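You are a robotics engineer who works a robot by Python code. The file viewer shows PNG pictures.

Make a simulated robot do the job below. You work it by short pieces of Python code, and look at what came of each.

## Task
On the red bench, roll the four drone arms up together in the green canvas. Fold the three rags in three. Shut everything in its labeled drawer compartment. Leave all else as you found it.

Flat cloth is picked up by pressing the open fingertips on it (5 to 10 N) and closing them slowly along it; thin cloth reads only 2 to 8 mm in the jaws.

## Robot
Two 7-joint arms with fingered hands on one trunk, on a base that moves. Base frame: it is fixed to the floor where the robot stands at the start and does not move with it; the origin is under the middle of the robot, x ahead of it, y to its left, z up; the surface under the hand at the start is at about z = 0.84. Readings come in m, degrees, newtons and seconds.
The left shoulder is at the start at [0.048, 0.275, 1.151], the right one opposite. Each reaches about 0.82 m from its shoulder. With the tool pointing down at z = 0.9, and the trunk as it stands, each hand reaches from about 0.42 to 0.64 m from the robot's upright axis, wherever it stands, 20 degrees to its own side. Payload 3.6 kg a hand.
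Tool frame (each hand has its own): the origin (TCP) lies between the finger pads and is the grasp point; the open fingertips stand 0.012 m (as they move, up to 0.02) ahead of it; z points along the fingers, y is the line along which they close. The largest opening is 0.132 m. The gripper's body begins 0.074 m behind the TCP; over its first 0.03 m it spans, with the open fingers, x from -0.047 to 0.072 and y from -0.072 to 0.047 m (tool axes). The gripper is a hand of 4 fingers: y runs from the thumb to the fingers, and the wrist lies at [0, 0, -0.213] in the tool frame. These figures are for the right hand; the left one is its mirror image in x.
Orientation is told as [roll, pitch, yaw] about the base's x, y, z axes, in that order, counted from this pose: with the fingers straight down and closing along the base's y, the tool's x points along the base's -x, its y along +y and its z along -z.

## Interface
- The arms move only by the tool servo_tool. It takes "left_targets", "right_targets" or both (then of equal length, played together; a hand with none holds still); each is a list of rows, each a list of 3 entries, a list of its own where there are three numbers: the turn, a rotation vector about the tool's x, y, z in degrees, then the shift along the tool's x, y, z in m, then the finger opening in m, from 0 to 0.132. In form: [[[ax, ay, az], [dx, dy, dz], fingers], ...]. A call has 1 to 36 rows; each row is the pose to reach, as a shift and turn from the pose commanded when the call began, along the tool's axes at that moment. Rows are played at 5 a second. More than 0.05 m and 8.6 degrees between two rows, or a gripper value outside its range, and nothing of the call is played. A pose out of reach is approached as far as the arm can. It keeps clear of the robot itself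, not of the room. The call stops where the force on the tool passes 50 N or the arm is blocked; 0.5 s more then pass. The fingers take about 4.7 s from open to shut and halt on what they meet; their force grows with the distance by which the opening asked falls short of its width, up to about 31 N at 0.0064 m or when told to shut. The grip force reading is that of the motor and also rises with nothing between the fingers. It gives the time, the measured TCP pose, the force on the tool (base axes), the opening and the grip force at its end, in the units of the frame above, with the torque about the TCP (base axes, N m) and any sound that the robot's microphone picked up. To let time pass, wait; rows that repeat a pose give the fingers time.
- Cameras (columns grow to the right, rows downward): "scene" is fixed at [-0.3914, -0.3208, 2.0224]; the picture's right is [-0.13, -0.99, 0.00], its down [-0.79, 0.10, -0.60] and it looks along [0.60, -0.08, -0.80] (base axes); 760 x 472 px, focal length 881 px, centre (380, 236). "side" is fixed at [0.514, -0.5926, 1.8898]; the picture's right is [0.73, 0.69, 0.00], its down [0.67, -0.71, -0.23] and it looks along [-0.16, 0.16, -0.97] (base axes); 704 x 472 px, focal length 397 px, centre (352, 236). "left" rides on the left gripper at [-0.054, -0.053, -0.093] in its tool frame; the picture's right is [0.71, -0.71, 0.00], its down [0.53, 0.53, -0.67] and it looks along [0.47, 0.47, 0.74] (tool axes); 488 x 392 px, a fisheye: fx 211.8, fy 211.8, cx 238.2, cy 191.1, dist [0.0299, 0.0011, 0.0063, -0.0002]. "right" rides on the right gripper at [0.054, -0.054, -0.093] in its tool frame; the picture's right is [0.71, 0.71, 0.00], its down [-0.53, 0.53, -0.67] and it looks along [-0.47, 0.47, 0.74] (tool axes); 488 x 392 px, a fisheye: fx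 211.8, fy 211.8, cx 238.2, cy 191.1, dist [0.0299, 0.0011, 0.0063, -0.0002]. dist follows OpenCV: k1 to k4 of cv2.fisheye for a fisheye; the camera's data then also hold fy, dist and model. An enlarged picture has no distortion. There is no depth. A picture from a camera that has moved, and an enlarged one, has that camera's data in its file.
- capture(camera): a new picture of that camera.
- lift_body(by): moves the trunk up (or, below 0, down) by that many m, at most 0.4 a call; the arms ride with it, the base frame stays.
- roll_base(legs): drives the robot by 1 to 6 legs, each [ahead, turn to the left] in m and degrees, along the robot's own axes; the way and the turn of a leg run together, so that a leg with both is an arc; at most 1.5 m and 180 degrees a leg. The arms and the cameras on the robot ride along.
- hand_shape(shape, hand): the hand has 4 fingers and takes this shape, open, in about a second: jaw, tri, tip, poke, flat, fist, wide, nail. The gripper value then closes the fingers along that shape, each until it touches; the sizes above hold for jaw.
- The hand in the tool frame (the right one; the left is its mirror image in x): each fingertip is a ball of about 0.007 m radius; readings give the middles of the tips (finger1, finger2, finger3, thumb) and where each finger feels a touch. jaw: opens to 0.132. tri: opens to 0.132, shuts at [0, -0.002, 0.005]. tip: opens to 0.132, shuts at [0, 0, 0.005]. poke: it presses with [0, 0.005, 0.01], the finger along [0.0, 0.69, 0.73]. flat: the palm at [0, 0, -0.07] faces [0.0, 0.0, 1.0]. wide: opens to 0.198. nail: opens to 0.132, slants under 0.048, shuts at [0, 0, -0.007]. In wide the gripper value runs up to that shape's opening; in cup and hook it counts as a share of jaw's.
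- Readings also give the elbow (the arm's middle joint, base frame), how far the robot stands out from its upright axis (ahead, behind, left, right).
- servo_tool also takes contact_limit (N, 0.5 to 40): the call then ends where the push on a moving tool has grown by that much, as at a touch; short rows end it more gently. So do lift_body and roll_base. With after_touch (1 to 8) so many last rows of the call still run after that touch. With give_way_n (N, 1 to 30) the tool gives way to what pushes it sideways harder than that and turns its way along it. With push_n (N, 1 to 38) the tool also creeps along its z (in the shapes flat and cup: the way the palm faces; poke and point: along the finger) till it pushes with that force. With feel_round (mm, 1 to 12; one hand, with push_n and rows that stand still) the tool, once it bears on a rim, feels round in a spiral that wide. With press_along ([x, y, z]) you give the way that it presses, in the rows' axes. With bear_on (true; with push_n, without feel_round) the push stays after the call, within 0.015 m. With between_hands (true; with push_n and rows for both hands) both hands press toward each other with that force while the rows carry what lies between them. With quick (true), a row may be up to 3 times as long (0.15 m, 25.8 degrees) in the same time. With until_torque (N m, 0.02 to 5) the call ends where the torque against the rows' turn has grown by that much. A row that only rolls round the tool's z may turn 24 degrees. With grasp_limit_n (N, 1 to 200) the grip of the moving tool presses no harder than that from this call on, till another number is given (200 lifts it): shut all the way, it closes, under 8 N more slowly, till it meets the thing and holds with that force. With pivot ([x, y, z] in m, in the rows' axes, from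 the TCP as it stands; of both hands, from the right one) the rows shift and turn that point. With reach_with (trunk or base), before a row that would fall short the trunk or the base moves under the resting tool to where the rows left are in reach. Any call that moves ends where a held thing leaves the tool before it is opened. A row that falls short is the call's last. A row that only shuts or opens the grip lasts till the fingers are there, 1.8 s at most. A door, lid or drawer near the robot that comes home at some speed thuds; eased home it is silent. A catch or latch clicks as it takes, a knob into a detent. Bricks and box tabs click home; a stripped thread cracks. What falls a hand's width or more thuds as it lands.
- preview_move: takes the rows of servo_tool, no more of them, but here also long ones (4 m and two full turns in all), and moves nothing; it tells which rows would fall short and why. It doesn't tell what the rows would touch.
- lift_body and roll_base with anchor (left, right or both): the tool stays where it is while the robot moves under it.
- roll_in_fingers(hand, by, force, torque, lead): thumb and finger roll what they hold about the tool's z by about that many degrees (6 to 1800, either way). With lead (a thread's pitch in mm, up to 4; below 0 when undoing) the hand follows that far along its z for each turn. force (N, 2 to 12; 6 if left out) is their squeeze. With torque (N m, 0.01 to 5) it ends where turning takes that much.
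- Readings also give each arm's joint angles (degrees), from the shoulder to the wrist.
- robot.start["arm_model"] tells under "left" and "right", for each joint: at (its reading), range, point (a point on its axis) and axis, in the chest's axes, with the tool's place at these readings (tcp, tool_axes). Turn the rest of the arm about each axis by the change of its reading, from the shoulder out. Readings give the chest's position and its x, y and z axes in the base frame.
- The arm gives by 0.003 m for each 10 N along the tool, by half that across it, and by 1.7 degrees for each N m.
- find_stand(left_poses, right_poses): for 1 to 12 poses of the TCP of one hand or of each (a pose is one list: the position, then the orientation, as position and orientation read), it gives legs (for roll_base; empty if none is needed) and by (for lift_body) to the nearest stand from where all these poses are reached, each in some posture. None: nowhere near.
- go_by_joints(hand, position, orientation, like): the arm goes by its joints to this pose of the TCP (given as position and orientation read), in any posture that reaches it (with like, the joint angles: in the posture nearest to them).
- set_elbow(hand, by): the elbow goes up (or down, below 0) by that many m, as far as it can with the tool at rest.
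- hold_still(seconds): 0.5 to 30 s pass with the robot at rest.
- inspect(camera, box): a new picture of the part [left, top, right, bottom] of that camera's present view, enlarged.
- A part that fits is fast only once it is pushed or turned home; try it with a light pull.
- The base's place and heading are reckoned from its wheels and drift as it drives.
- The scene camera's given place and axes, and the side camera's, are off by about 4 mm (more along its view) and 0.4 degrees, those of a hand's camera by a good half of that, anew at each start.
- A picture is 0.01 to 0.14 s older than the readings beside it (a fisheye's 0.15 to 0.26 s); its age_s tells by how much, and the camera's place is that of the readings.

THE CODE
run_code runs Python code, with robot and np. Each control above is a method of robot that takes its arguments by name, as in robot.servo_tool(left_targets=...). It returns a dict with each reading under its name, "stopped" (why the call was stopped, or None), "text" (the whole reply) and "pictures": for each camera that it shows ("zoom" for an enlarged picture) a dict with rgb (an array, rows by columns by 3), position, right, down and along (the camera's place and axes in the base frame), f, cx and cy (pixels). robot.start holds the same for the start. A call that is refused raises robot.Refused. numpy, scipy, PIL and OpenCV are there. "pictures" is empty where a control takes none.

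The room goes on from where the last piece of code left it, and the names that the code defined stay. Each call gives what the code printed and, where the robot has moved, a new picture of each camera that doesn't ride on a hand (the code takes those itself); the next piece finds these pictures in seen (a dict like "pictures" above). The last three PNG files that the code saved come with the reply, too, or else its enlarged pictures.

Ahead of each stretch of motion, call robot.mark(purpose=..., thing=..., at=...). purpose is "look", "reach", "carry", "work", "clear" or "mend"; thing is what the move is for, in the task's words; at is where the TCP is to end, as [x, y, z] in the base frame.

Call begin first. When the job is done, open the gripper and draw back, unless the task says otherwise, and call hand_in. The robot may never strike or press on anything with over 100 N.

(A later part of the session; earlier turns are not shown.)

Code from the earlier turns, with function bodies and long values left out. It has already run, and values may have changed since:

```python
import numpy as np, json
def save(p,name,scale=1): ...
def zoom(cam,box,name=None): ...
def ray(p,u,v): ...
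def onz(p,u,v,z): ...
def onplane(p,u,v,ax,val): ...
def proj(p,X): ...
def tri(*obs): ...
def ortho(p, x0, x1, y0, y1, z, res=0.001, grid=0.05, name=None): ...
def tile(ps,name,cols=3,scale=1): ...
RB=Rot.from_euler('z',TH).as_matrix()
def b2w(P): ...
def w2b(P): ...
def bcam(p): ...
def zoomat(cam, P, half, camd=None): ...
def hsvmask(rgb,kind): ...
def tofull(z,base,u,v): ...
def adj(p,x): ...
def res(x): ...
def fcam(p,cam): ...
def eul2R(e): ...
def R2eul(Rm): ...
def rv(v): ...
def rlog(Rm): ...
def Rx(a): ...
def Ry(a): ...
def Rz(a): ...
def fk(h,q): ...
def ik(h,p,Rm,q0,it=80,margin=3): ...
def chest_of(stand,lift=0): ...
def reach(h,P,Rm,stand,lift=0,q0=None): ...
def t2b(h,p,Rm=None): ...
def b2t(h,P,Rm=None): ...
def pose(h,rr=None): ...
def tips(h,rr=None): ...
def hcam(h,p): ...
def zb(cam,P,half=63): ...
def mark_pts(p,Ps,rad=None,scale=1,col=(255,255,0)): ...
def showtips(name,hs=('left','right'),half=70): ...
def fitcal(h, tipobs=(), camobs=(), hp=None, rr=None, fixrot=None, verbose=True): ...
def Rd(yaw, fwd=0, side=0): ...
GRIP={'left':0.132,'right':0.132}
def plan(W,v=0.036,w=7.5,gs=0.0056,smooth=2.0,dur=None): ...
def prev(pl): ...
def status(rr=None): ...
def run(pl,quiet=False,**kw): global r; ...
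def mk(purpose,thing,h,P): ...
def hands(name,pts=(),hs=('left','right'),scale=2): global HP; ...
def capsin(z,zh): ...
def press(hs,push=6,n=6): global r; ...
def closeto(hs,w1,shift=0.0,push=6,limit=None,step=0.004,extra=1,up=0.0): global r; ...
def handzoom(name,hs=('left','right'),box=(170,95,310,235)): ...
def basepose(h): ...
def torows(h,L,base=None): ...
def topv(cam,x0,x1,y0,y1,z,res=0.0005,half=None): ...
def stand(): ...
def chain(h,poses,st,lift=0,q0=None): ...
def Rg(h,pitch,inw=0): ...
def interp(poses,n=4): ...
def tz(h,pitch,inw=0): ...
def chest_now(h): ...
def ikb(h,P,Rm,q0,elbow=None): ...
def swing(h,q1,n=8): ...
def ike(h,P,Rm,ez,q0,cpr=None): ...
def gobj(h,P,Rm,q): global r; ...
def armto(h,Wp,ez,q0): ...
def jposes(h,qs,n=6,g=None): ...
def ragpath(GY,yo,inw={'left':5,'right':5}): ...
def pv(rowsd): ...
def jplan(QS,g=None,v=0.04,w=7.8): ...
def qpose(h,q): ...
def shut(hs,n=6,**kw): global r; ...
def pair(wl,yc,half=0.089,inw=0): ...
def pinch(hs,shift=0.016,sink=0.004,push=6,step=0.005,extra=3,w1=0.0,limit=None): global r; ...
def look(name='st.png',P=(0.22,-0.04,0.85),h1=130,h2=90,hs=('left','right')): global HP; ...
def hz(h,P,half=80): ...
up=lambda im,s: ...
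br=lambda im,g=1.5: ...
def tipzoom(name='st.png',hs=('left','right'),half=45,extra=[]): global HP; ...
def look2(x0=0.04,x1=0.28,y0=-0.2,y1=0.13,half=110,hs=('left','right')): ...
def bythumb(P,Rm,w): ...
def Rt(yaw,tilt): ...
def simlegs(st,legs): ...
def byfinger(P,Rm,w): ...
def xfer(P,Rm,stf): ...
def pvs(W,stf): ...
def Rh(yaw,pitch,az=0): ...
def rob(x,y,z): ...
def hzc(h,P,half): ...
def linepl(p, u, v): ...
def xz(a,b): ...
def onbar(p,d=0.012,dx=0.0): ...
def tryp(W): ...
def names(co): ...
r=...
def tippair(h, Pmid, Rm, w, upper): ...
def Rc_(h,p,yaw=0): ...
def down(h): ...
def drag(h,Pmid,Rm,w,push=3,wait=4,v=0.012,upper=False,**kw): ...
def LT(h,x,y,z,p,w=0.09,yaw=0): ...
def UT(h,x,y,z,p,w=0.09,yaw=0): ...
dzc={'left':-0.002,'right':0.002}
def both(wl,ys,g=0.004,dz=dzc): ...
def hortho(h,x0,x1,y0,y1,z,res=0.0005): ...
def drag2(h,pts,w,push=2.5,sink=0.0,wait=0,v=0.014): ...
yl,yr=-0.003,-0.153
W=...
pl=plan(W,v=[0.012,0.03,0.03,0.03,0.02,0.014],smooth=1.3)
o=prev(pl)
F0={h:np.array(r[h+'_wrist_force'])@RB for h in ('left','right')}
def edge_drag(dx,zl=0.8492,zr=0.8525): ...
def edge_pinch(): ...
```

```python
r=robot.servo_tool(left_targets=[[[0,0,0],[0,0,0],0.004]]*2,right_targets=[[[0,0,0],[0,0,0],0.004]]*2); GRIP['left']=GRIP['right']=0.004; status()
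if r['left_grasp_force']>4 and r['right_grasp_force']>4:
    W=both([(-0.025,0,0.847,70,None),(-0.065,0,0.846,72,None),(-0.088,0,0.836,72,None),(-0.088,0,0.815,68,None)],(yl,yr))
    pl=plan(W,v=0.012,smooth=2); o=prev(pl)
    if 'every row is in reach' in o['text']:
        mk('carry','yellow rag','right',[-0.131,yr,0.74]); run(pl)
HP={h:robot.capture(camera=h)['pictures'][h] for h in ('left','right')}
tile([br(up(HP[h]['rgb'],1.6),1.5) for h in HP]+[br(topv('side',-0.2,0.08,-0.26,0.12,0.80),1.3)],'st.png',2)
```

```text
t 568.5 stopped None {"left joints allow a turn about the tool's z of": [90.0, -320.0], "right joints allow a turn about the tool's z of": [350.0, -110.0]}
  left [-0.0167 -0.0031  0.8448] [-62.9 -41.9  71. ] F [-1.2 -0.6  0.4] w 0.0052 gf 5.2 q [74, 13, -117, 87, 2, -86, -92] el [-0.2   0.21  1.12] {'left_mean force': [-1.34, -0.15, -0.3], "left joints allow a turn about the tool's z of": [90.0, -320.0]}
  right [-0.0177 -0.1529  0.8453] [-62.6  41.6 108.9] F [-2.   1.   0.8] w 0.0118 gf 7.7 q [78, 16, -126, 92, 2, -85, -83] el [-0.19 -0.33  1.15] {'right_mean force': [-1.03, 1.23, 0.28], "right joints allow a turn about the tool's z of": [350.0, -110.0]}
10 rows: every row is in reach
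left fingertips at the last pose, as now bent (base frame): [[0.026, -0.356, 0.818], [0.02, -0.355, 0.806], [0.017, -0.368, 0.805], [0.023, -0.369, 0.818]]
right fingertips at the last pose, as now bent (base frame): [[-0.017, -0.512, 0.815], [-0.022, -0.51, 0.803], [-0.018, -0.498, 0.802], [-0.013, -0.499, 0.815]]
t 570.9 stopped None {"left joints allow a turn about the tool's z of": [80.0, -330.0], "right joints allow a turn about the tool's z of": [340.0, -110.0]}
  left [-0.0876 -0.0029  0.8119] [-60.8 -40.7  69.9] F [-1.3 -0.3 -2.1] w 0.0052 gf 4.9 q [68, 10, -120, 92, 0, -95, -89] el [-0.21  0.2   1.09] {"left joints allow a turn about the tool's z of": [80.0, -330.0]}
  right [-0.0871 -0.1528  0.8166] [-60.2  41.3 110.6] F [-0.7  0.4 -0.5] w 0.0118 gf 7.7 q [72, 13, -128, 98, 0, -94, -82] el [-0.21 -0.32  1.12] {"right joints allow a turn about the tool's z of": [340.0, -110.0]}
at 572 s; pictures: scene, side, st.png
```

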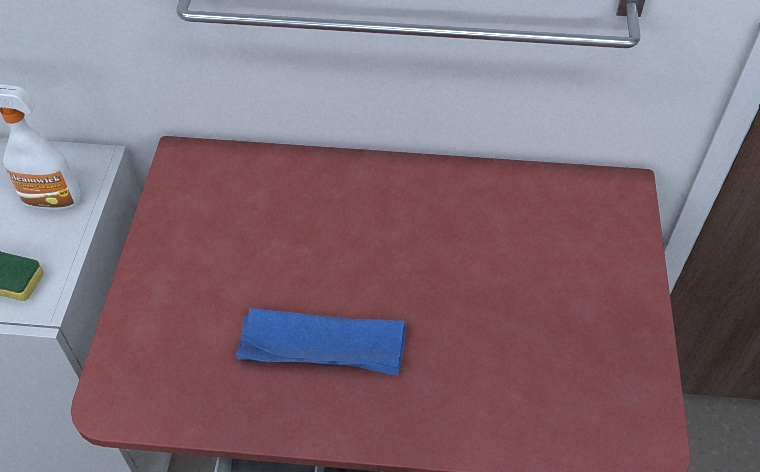

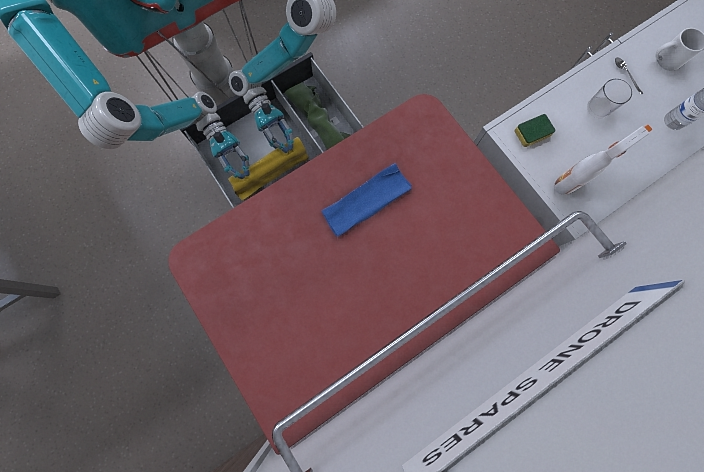

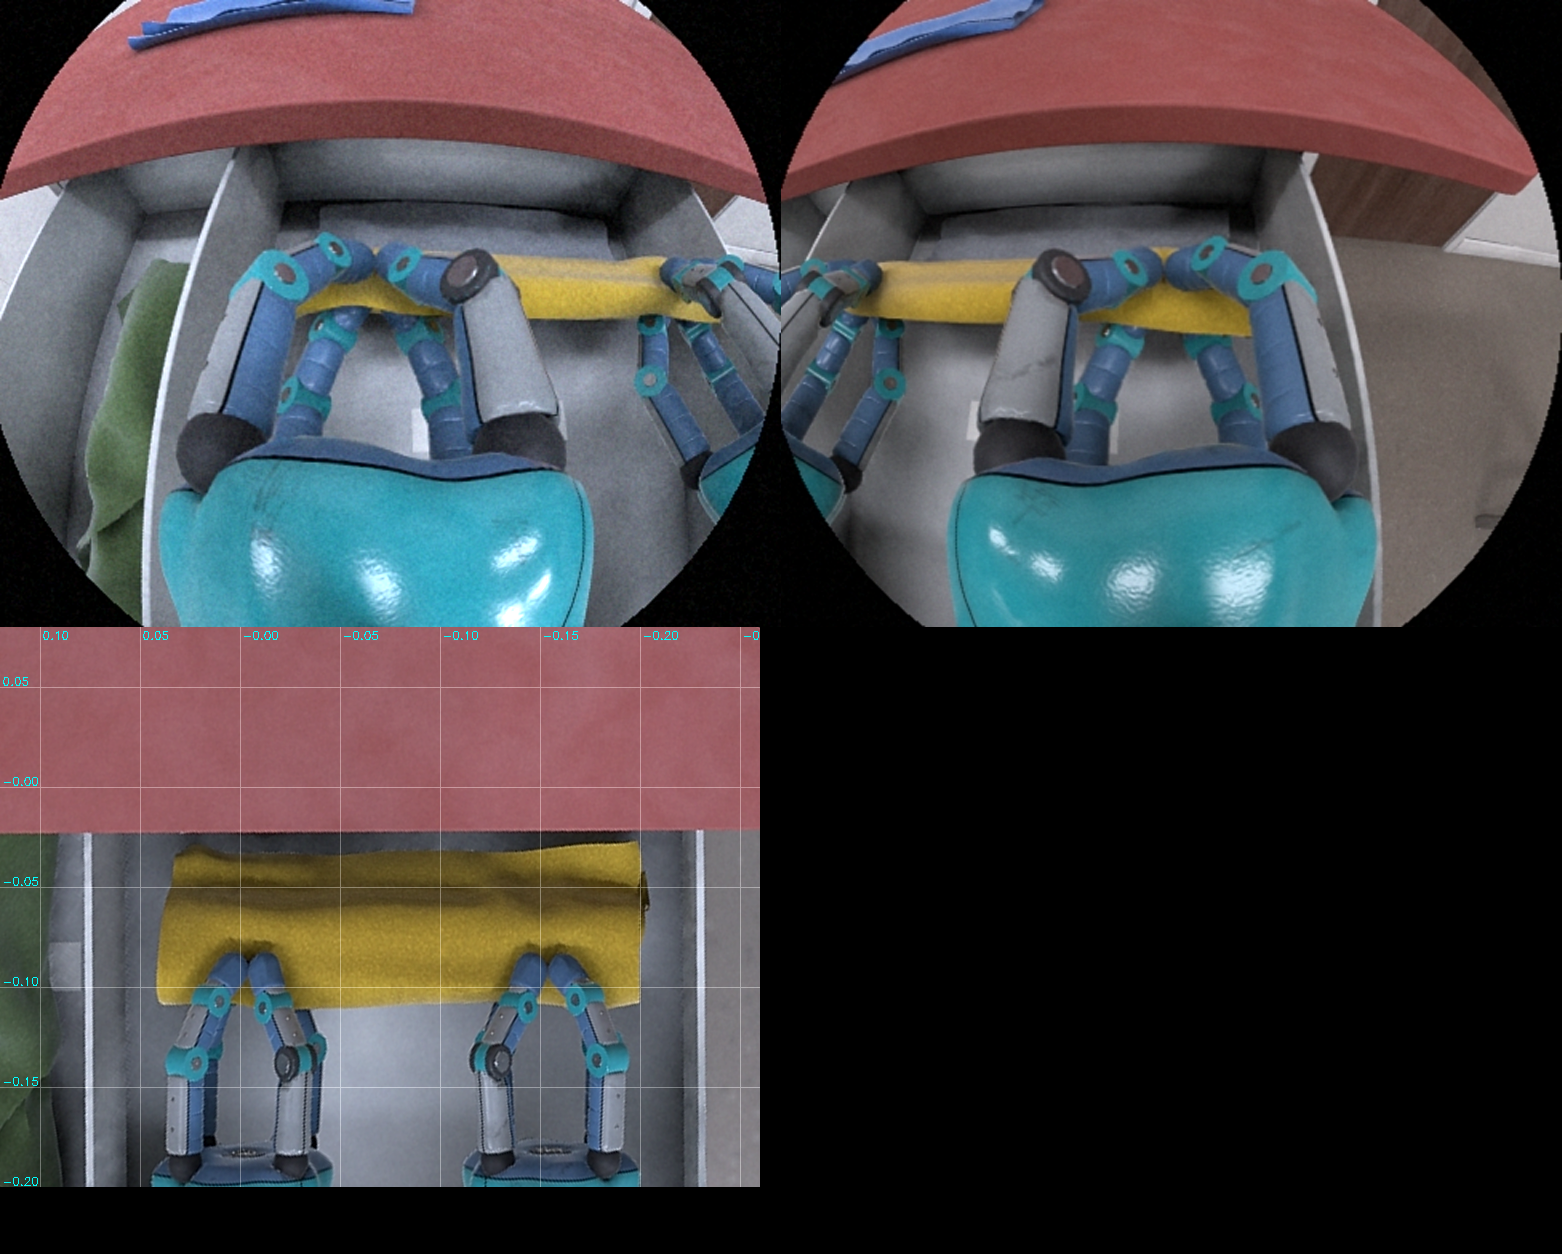

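```python
W=both([(-0.085,0,0.790,64,None),(-0.091,0,0.776,61,None),(-0.110,0,0.753,55,None),(-0.132,0,0.738,50,None)],(yl,yr))
pl=plan(W,v=[0.012,0.008,0.008,0.008],smooth=1.5); o=prev(pl)
if 'every row is in reach' in o['text']:
    run(pl)
HP={h:robot.capture(camera=h)['pictures'][h] for h in ('left','right')}
tile([br(up(HP[h]['rgb'],1.6),1.5) for h in HP]+[br(topv('side',-0.3,0.0,-0.26,0.12,0.725),1.4),br(hortho('left',-0.17,0.06,-0.25,0.10,0.724),1.8)],'st.png',2)
```

```text
13 rows: every row is in reach
left fingertips at the last pose, as now bent (base frame): [[-0.016, -0.346, 0.74], [-0.026, -0.344, 0.73], [-0.029, -0.357, 0.729], [-0.02, -0.358, 0.739]]
right fingertips at the last pose, as now bent (base frame): [[-0.06, -0.502, 0.736], [-0.068, -0.499, 0.726], [-0.064, -0.487, 0.726], [-0.056, -0.488, 0.736]]
t 575.4 stopped None {"left joints allow a turn about the tool's z of": [80.0, -290.0], "right joints allow a turn about the tool's z of": [330.0, -110.0]}
  left [-0.1329 -0.0032  0.7367] [-39.8 -32.8  57.1] F [-1.1 -0.6 -1.9] w 0.0037 gf 1.5 q [63, 10, -118, 90, 9, -82, -92] el [-0.23  0.21  1.06] {"left joints allow a turn about the tool's z of": [80.0, -290.0]}
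  right [-0.1324 -0.1532  0.7402] [-40.1  32.4 122.7] F [-0.5  0.6 -0.3] w 0.0118 gf 7.6 q [68, 13, -127, 96, 8, -80, -83] el [-0.21 -0.33  1.1 ] {"right joints allow a turn about the tool's z of": [330.0, -110.0]}
at 576 s; pictures: scene, side, st.png
```

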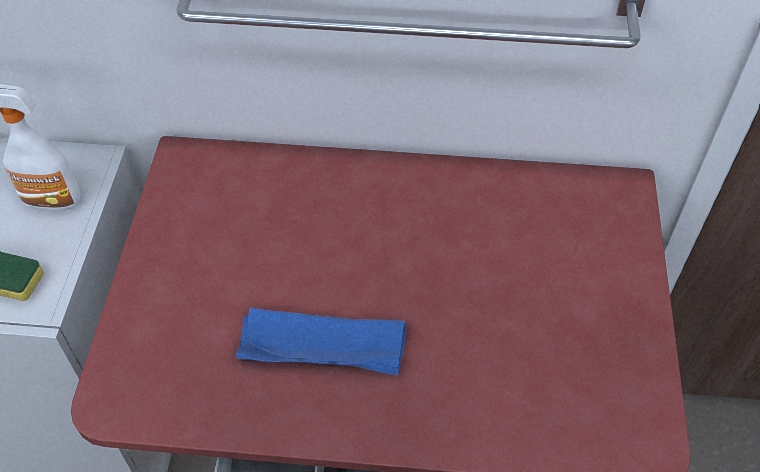

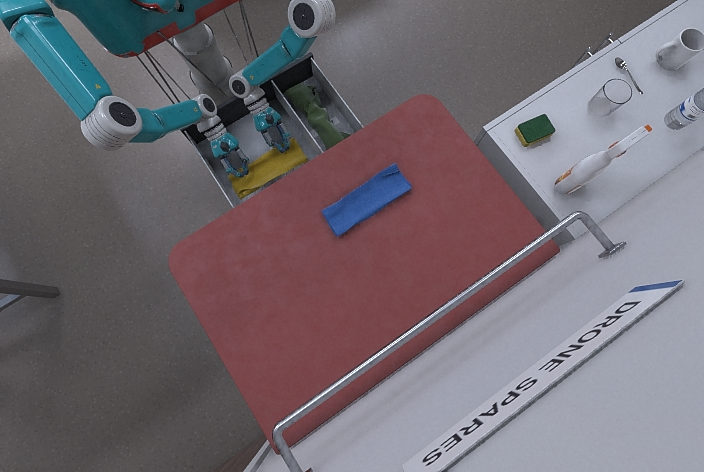

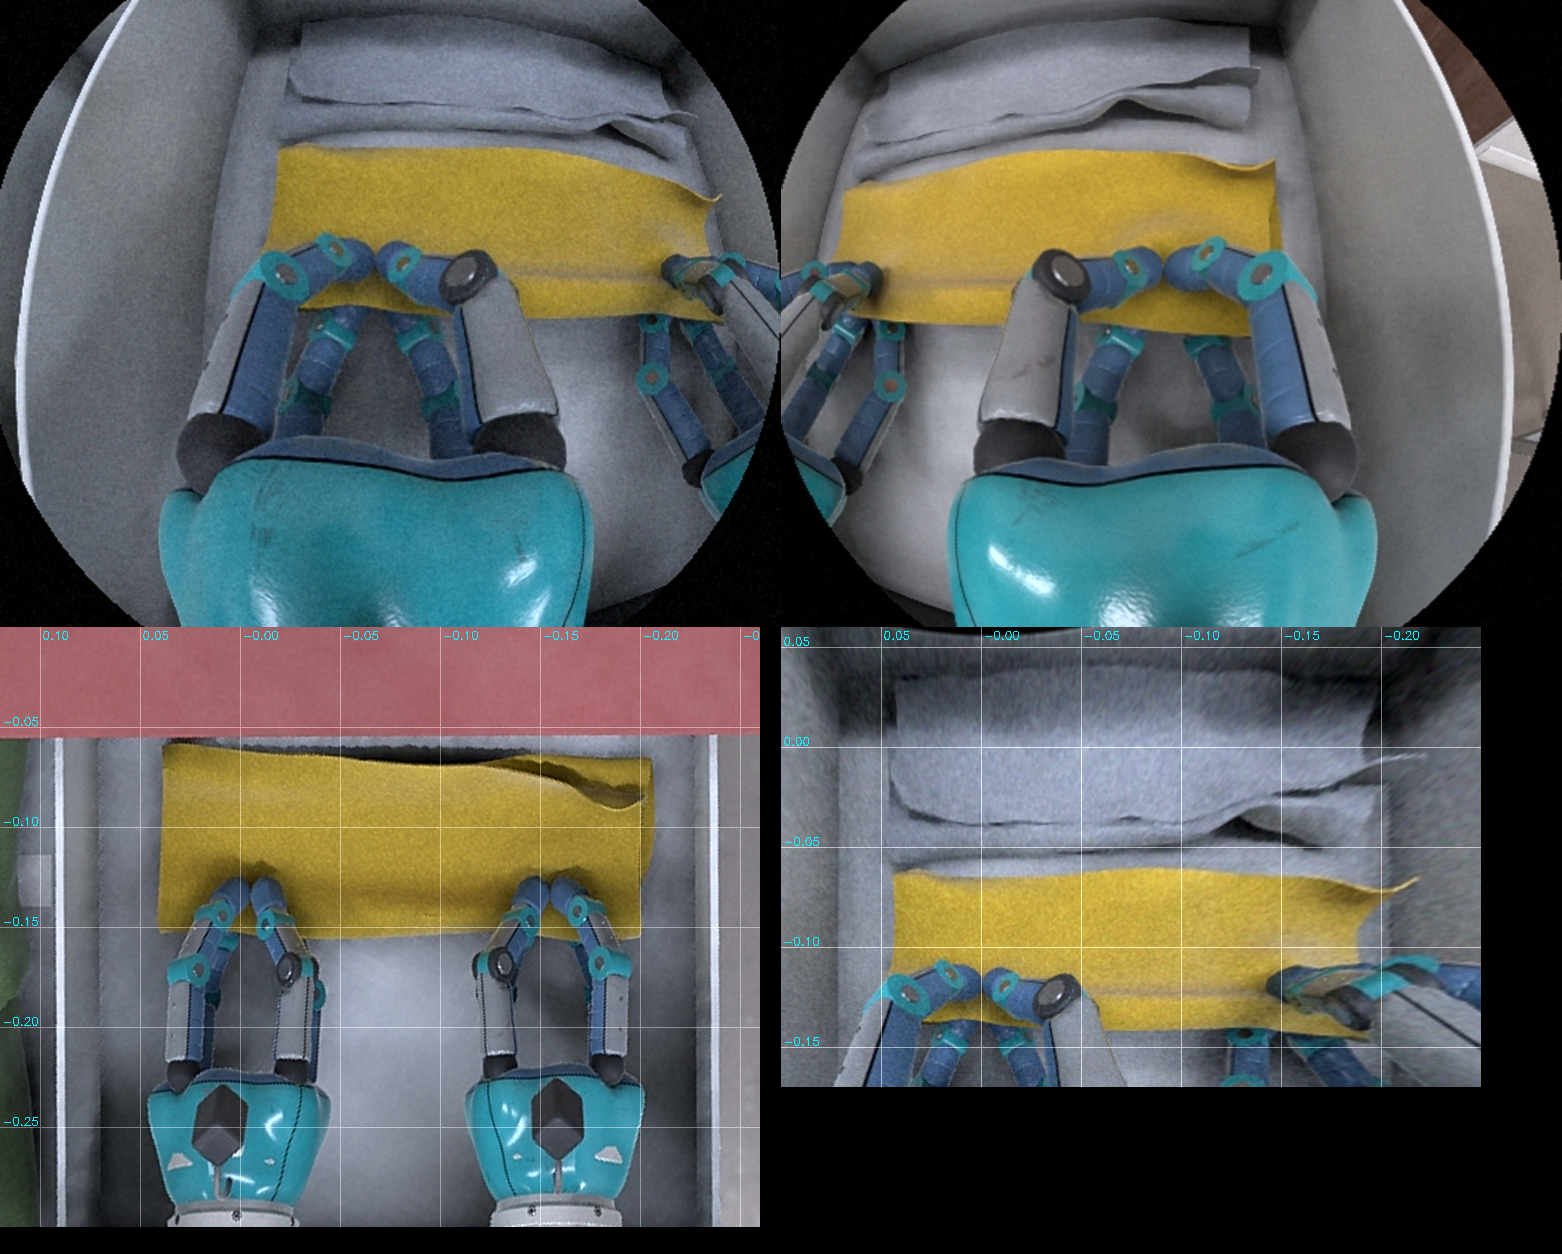

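```python
xs=-0.1345
W={h:[LT(h,xs,y,0.7285+dzc[h],49,0.016),LT(h,xs-0.002,y,0.7285+dzc[h],45,0.036),LT(h,xs-0.036,y,0.731+dzc[h],39,0.046),LT(h,xs-0.04,y,0.785+dzc[h],40,0.062)] for h,y in (('left',yl),('right',yr))}
for h in W: GRIP[h]=0.010
pl=plan(W,v=[0.01,0.01,0.025,0.025],smooth=1); o=prev(pl)
if 'every row is in reach' in o['text']:
    mk('clear','yellow rag','right',W['right'][-1][0]); run(pl)
HP={h:robot.capture(camera=h)['pictures'][h] for h in ('left','right')}
tile([br(up(HP[h]['rgb'],1.6),1.5) for h in HP]+[br(topv('side',-0.3,0.0,-0.26,0.12,0.725),1.4),br(topv('side',0.10,0.27,-0.07,0.25,0.85),1.2),br(topv('scene',0.10,0.27,-0.07,0.25,0.85),1.2)],'st.png',2)
```

```text
11 rows: every row is in reach
left fingertips at the last pose, as now bent (base frame): [[-0.04, -0.34, 0.806], [-0.051, -0.337, 0.797], [-0.054, -0.351, 0.797], [-0.044, -0.353, 0.806]]
right fingertips at the last pose, as now bent (base frame): [[-0.084, -0.496, 0.804], [-0.094, -0.493, 0.795], [-0.091, -0.481, 0.795], [-0.08, -0.482, 0.803]]
t 578.3 stopped None {"left joints allow a turn about the tool's z of": [90.0, -270.0], "right joints allow a turn about the tool's z of": [310.0, -80.0]}
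  left [-0.1574 -0.0023  0.8047] [-30.5 -26.9  52.3] F [-0.7 -0.5 -1.3] w 0.0614 gf 0.0 q [72, 17, -110, 108, 23, -85, -97] el [-0.2   0.23  1.12] {"left joints allow a turn about the tool's z of": [90.0, -270.0]}
  right [-0.1582 -0.1533  0.8082] [-30.6  26.9 127.6] F [-0.4 -0.1 -0.4] w 0.0618 gf 0.1 q [78, 20, -121, 114, 21, -80, -87] el [-0.19 -0.35  1.16] {"right joints allow a turn about the tool's z of": [310.0, -80.0]}
at 578 s; pictures: scene, side, st.png
```

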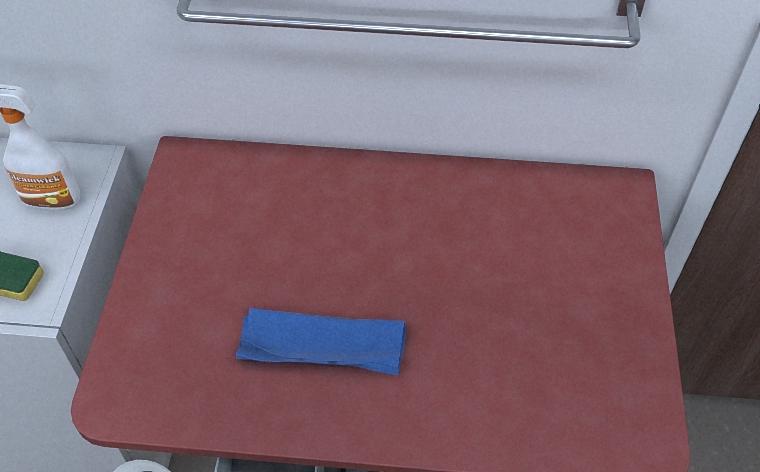

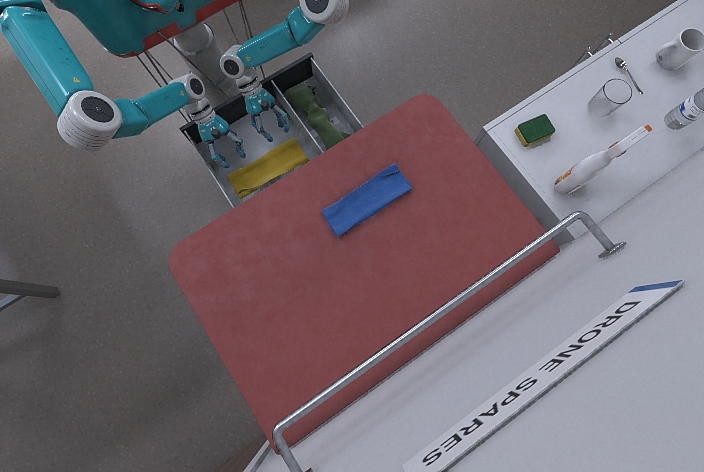

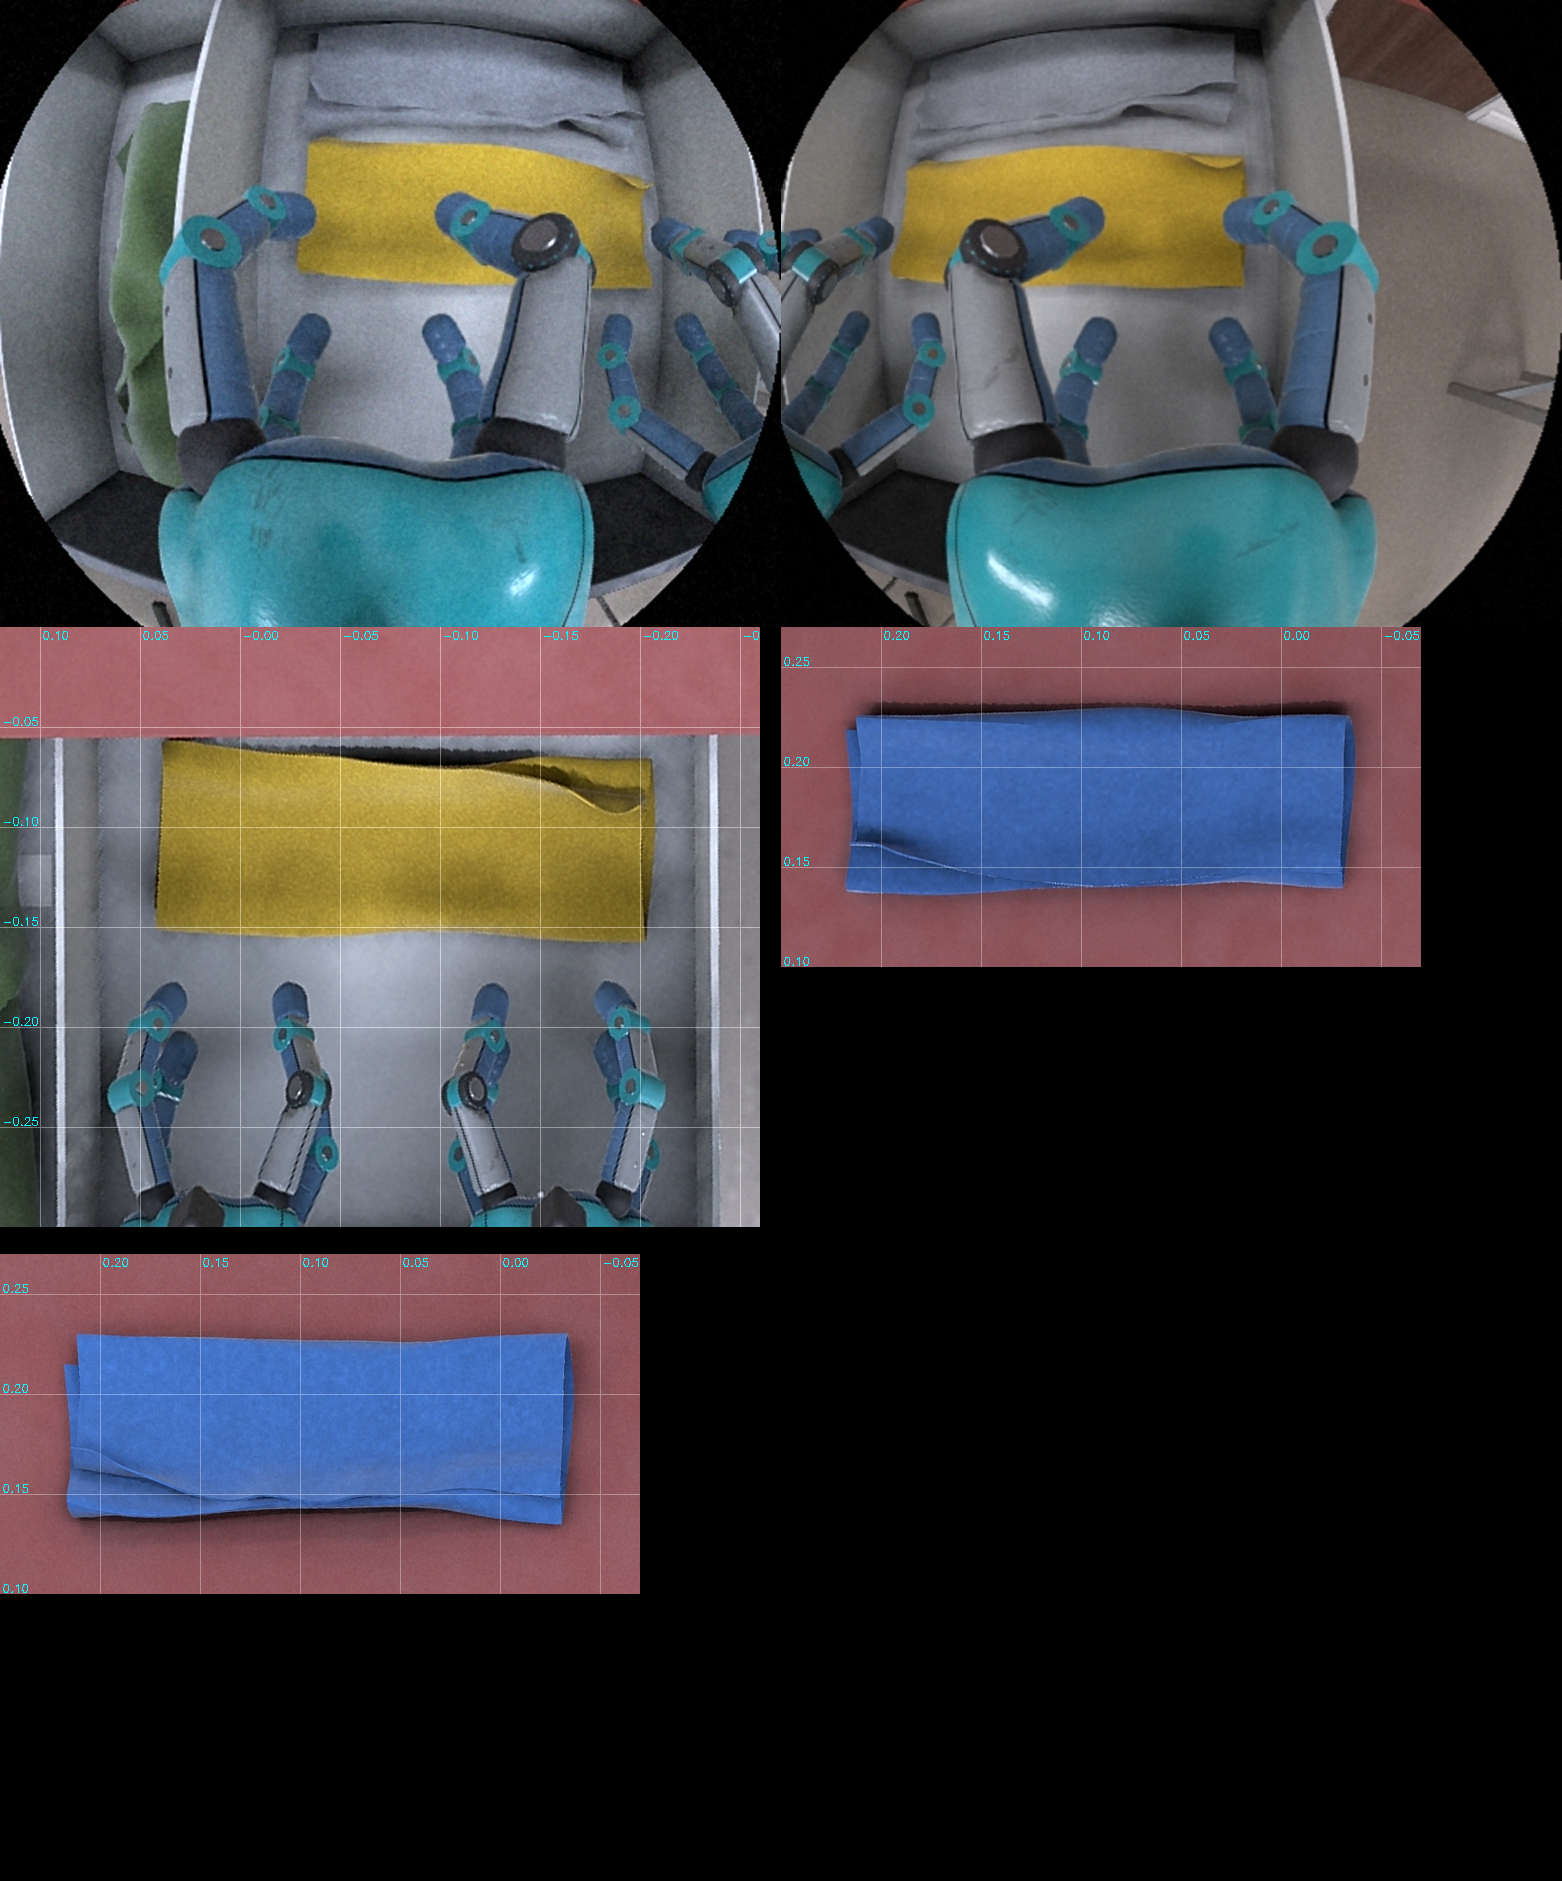

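```python
W={'left':[LT('left',-0.13,0.005,0.86,42,0.076),LT('left',0.0,0.04,0.90,46,0.09),LT('left',0.172,0.088,0.888,48,0.09,-1),LT('left',0.183,0.09,0.864,48,0.09,-1)],
   'right':[LT('right',-0.155,-0.155,0.80,47,0.074),LT('right',-0.13,-0.157,0.812,56,0.086),LT('right',-0.11,-0.158,0.818,62,0.09),LT('right',-0.11,-0.158,0.818,63,0.09)]}
pl=plan(W,v=[0.036,0.04,0.04,0.012],smooth=1.5); o=prev(pl)
if 'every row is in reach' in o['text']:
    mk('reach','blue rag','left',W['left'][-1][0]); run(pl); print(tips('left').round(4))
    tipzoom(half=125,extra=[br(topv('side',0.05,0.27,-0.07,0.25,0.85),1.2),br(topv('scene',0.05,0.27,-0.07,0.25,0.85),1.2)])
```

```text
15 rows: every row is in reach
left fingertips at the last pose, as now bent (base frame): [[0.348, -0.316, 0.915], [0.314, -0.308, 0.876], [0.3, -0.359, 0.875], [0.335, -0.368, 0.915]]
right fingertips at the last pose, as now bent (base frame): [[-0.023, -0.535, 0.868], [-0.046, -0.53, 0.821], [-0.034, -0.478, 0.821], [-0.01, -0.483, 0.869]]
t 581.7 stopped None {"left joints allow a turn about the tool's z of": [30.0, -360.0], "right joints allow a turn about the tool's z of": [360.0, -70.0]}
  left [0.2031 0.0911 0.8965] [-38.4 -31.7  55.8] F [-0.6 -0.4 -2. ] w 0.0888 gf 0.1 q [80, 18, -103, 40, 54, -32, -151] el [-0.18  0.22  1.17] {"left joints allow a turn about the tool's z of": [30.0, -360.0]}
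  right [-0.0977 -0.1574  0.8542] [-54.3  39.  114.5] F [-0.7  0.2 -0.9] w 0.0884 gf 0.0 q [79, 18, -126, 110, 6, -94, -82] el [-0.19 -0.33  1.16] {"right joints allow a turn about the tool's z of": [360.0, -70.0]}
[[0.2313 0.1266 0.9193]
 [0.1833 0.1269 0.8657]
 [0.1822 0.0551 0.8664]
 [0.2309 0.0543 0.9208]]
at 582 s; pictures: scene, side, st.png
```

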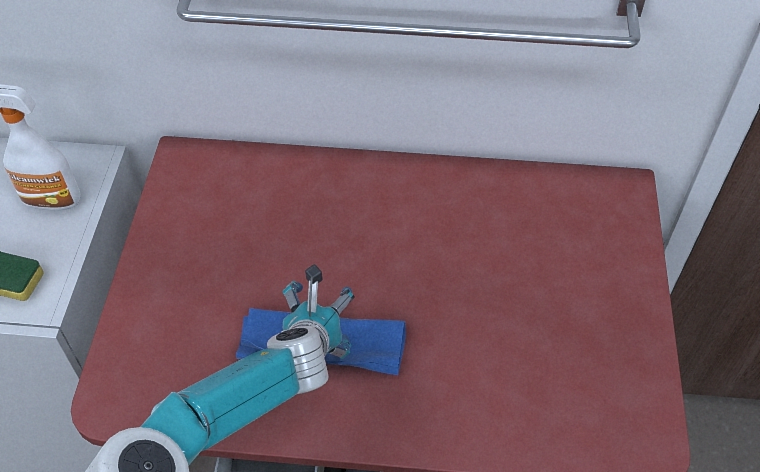

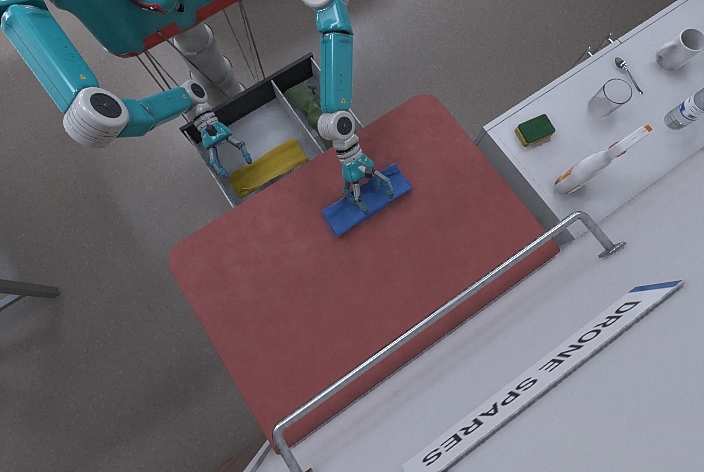

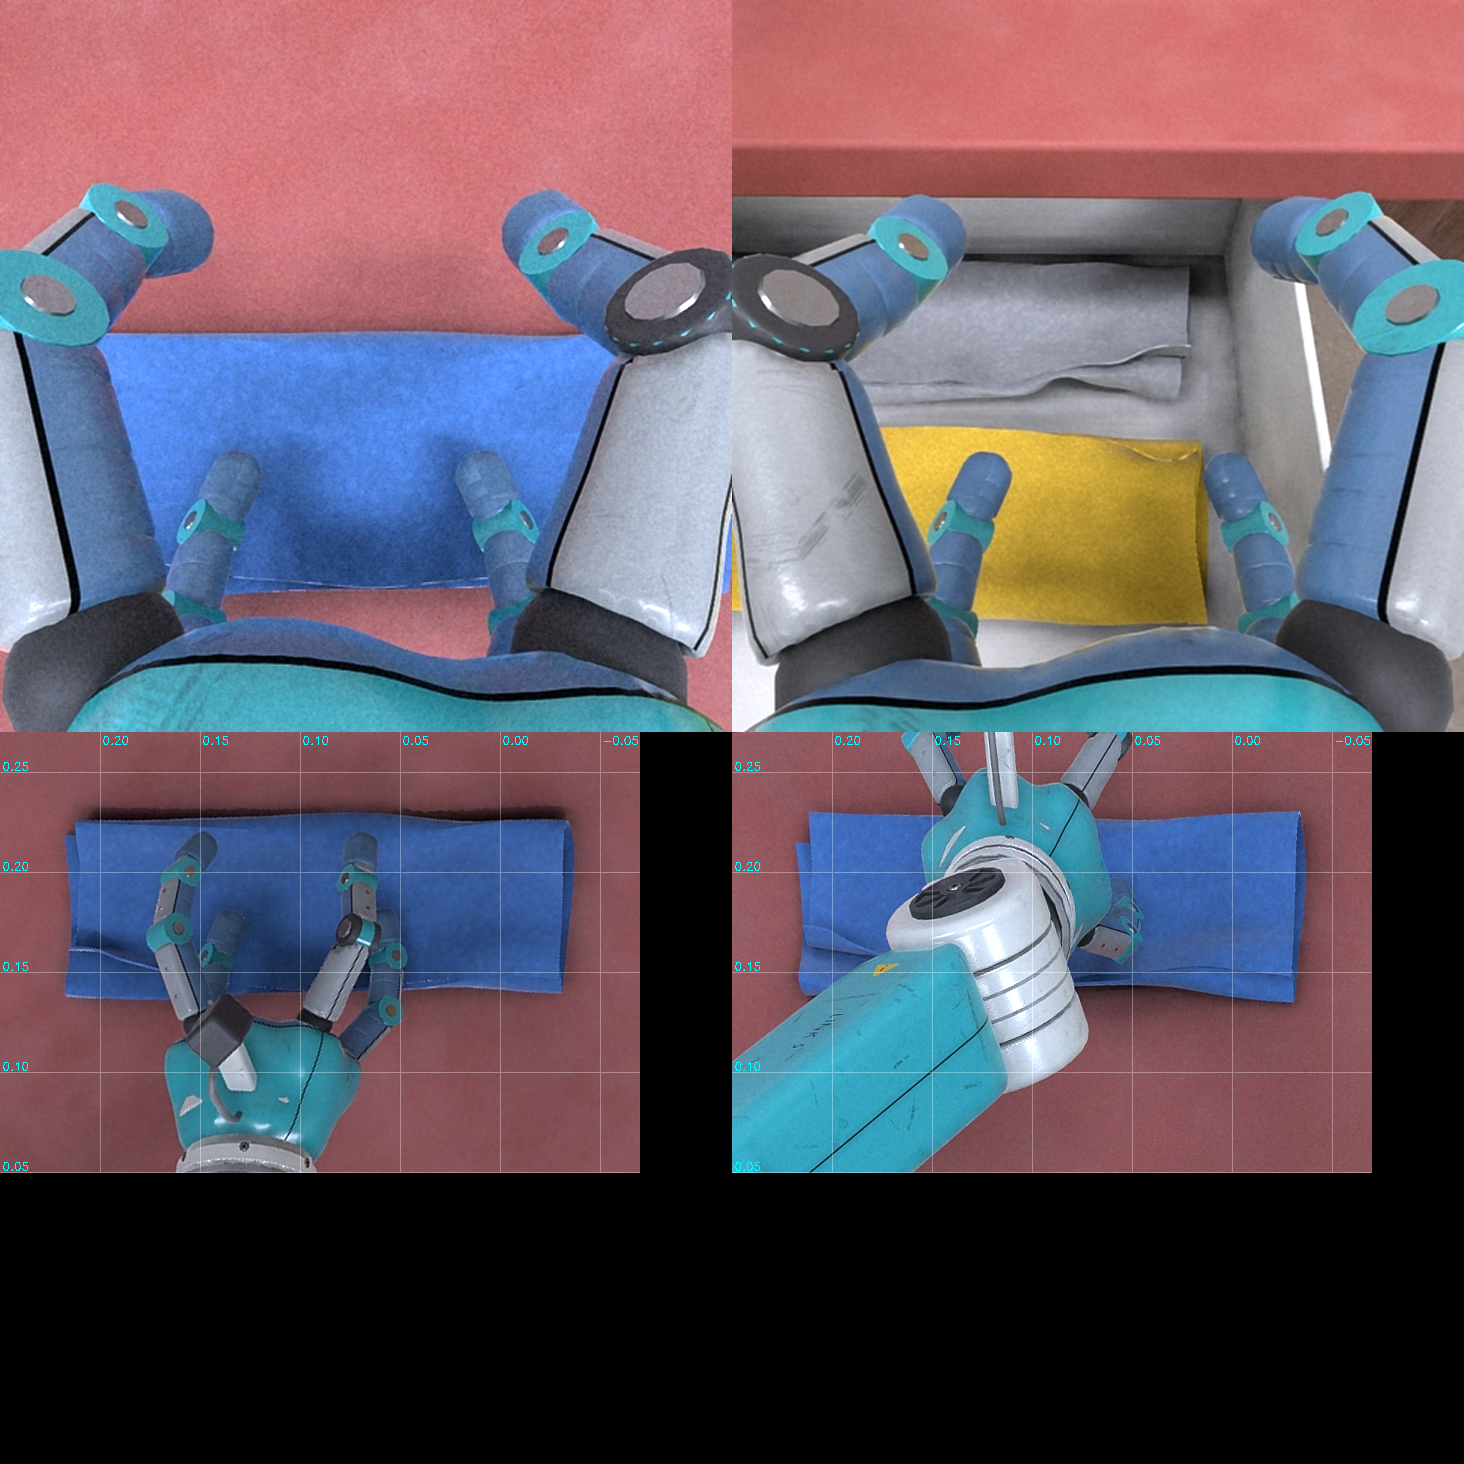

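```python
mk('carry','blue rag','left',tippair('left',[0.023,-0.078,0.851],Rc_('left',48,-1.5),0.09,False))
drag2('left',[(0.16,0.066,48,-1.0),(0.023,-0.078,48,-1.5)],0.09,push=2.0,sink=0.013,wait=3,v=[0.010,0.016])
tipzoom(half=125,extra=[br(topv('side',-0.07,0.18,-0.24,0.12,0.85),1.2),br(topv('scene',-0.07,0.18,-0.24,0.12,0.85),1.2)])
```

```text
24 rows: every row is in reach
left fingertips at the last pose, as now bent (base frame): [[0.162, -0.436, 0.908], [0.115, -0.424, 0.855], [0.096, -0.493, 0.854], [0.143, -0.507, 0.909]]
t 587.0 stopped None {"left joints allow a turn about the tool's z of": [70.0, -220.0]}
  left [ 0.043  -0.0778  0.8813] [-38.1 -31.8  54.7] F [-0.1  0.8  2.4] w 0.0907 gf 0.1 q [83, 9, -102, 70, 34, -63, -119] el [-0.19  0.17  1.17] {"left joints allow a turn about the tool's z of": [70.0, -220.0]}
  right [-0.098  -0.1573  0.8544] [-54.4  39.  114.5] F [-0.6  0.4 -0.6] w 0.0884 gf 0.0 q [79, 18, -126, 110, 6, -94, -82] el [-0.19 -0.33  1.16] {}
[[ 0.0719 -0.0428  0.9042]
 [ 0.0245 -0.0406  0.8512]
 [ 0.0204 -0.1138  0.8509]
 [ 0.0703 -0.1151  0.9053]]
at 587 s; pictures: scene, side, st.png
```

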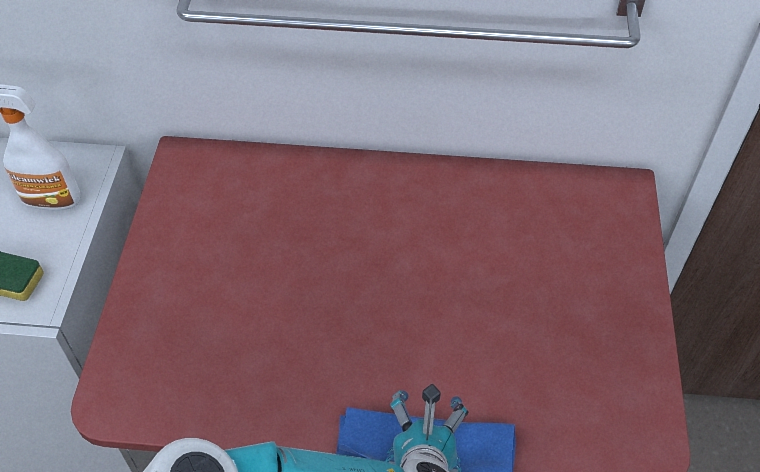

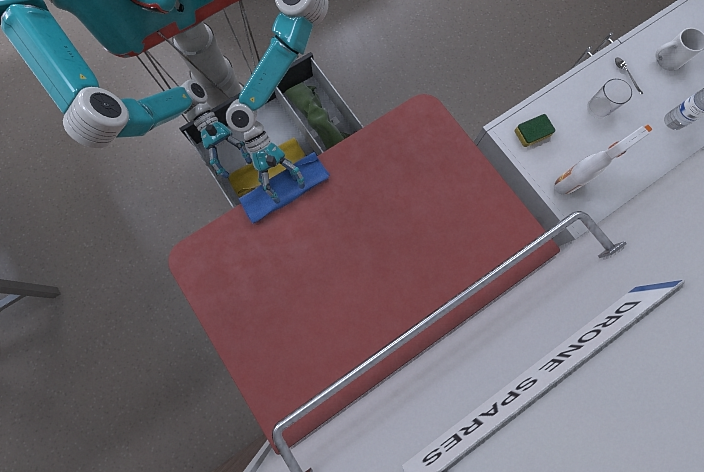

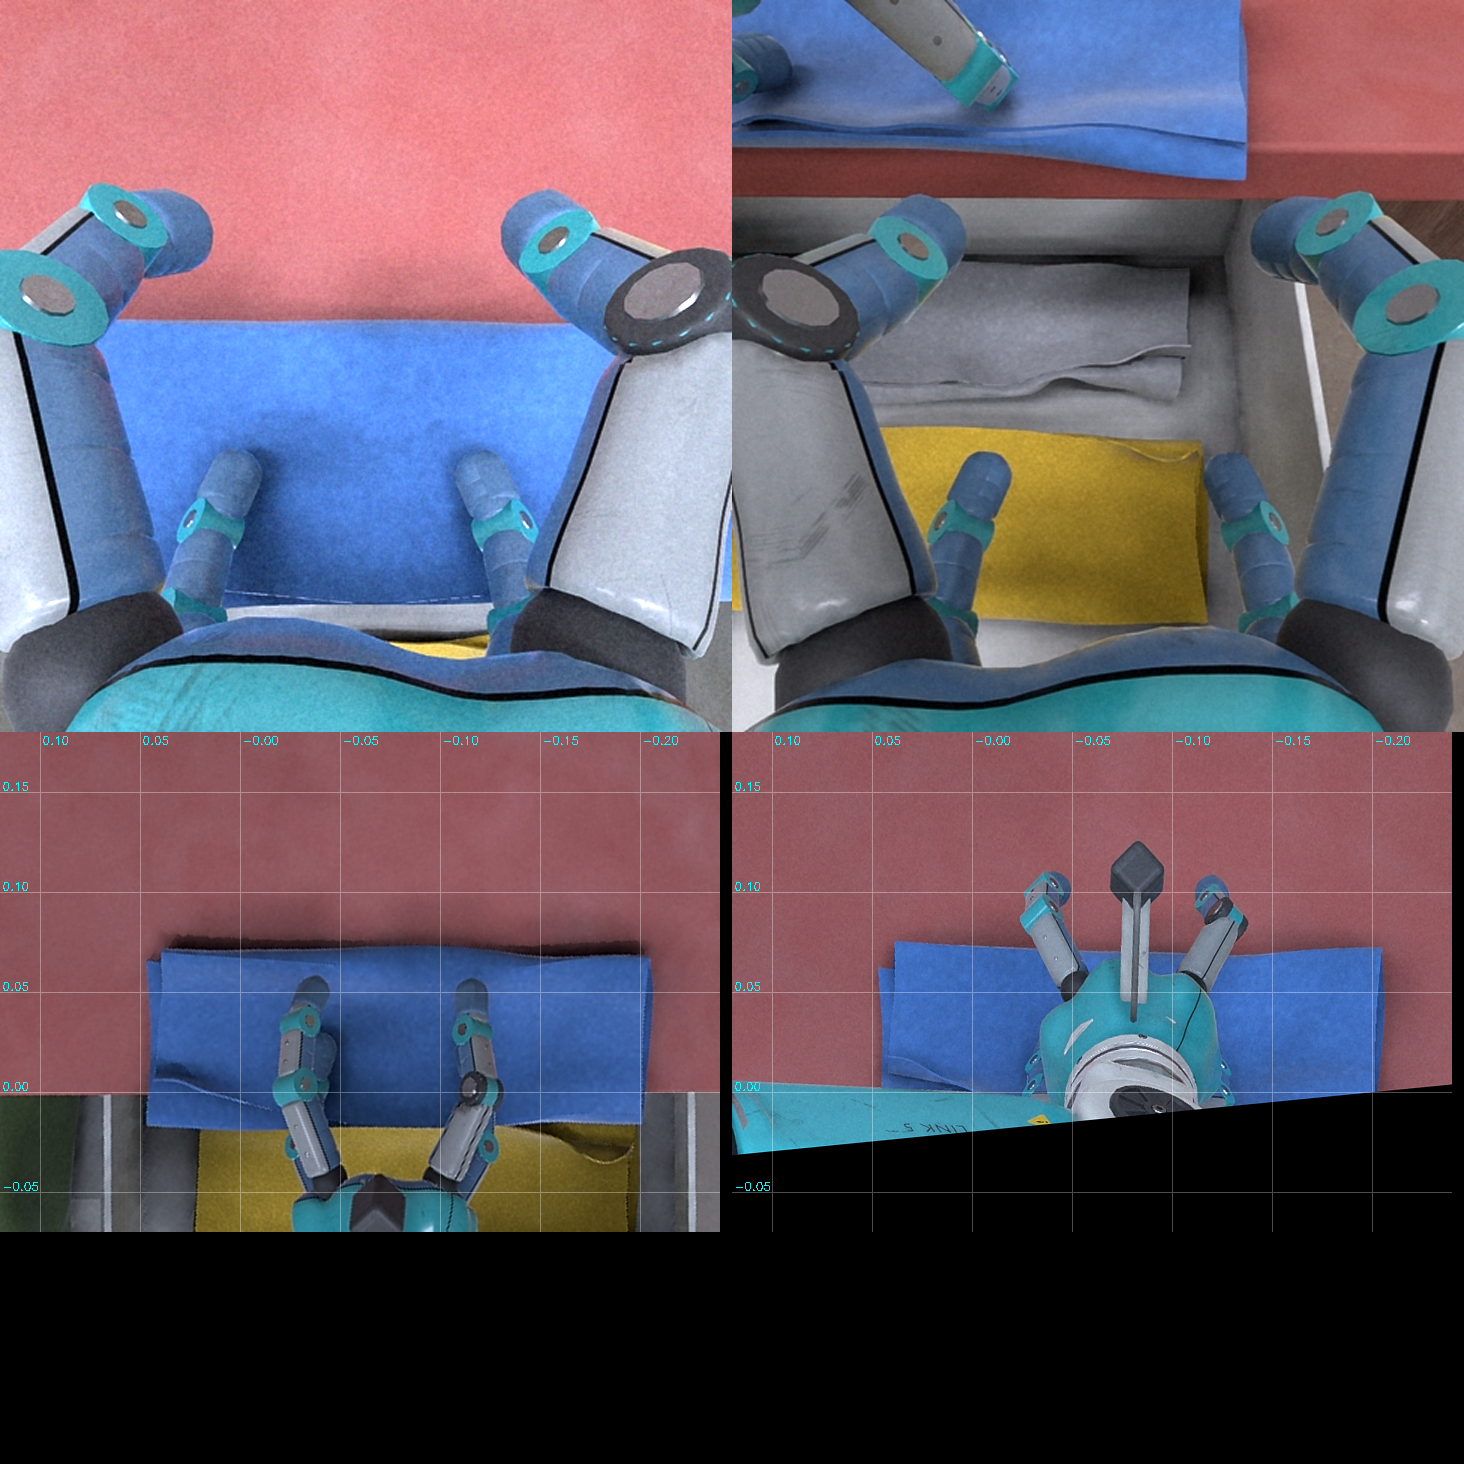

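```python
yl,yr=-0.018,-0.155
W={'left':[LT('left',0.022,-0.077,0.871,49,yaw=-1.5),LT('left',-0.005,-0.055,0.878,53),LT('left',-0.042,-0.028,0.864,60),LT('left',-0.048,yl,0.817,68),UT('left',-0.003,yl,0.874,70),UT('left',0.025,yl,0.865,70)],
   'right':[LT('right',-0.109,-0.158,0.818,63),LT('right',-0.105,-0.158,0.817,64),LT('right',-0.088,-0.157,0.814,66),LT('right',-0.056,-0.156,0.81,69),UT('right',-0.003,yr,0.877,70),UT('right',0.025,yr,0.868,70)]}
pl=plan(W,v=[0.012,0.03,0.03,0.03,0.02,0.014],smooth=1.3); o=prev(pl)
if 'every row is in reach' in o['text']:
    mk('reach','blue rag','left',W['left'][-1][0]); run(pl)
    print(tips('left').round(4),tips('right').round(4))
    look2(-0.07,0.18,-0.24,0.12,125)
```

```text
12 rows: every row is in reach
left fingertips at the last pose, as now bent (base frame): [[0.129, -0.366, 0.865], [0.106, -0.361, 0.797], [0.088, -0.431, 0.796], [0.112, -0.437, 0.866]]
right fingertips at the last pose, as now bent (base frame): [[0.078, -0.567, 0.861], [0.054, -0.561, 0.793], [0.071, -0.491, 0.793], [0.095, -0.497, 0.86]]
t 589.9 stopped None {"left joints allow a turn about the tool's z of": [80.0, -310.0], "right joints allow a turn about the tool's z of": [340.0, -110.0]}
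  left [ 0.0058 -0.0189  0.8302] [-62.4 -41.7  70.8] F [-1.1  0.3 -2.4] w 0.0903 gf 0.0 q [73, 9, -116, 78, 3, -80, -93] el [-0.21  0.19  1.11] {"left joints allow a turn about the tool's z of": [80.0, -310.0]}
  right [ 0.0062 -0.1551  0.8349] [-62.6  41.8 108.8] F [-0.6 -0.  -0.6] w 0.0884 gf 0.0 q [77, 15, -126, 86, 2, -80, -83] el [-0.2  -0.32  1.14] {"right joints allow a turn about the tool's z of": [340.0, -110.0]}
[[ 0.0233  0.0168  0.8618]
 [-0.0019  0.0178  0.7945]
 [-0.0031 -0.0555  0.7939]
 [ 0.023  -0.0556  0.863 ]] [[ 0.0229 -0.1909  0.8673]
 [-0.0014 -0.1903  0.8001]
 [-0.0009 -0.1182  0.7989]
 [ 0.0232 -0.1184  0.8665]]
at 590 s; pictures: scene, side, st.png
```

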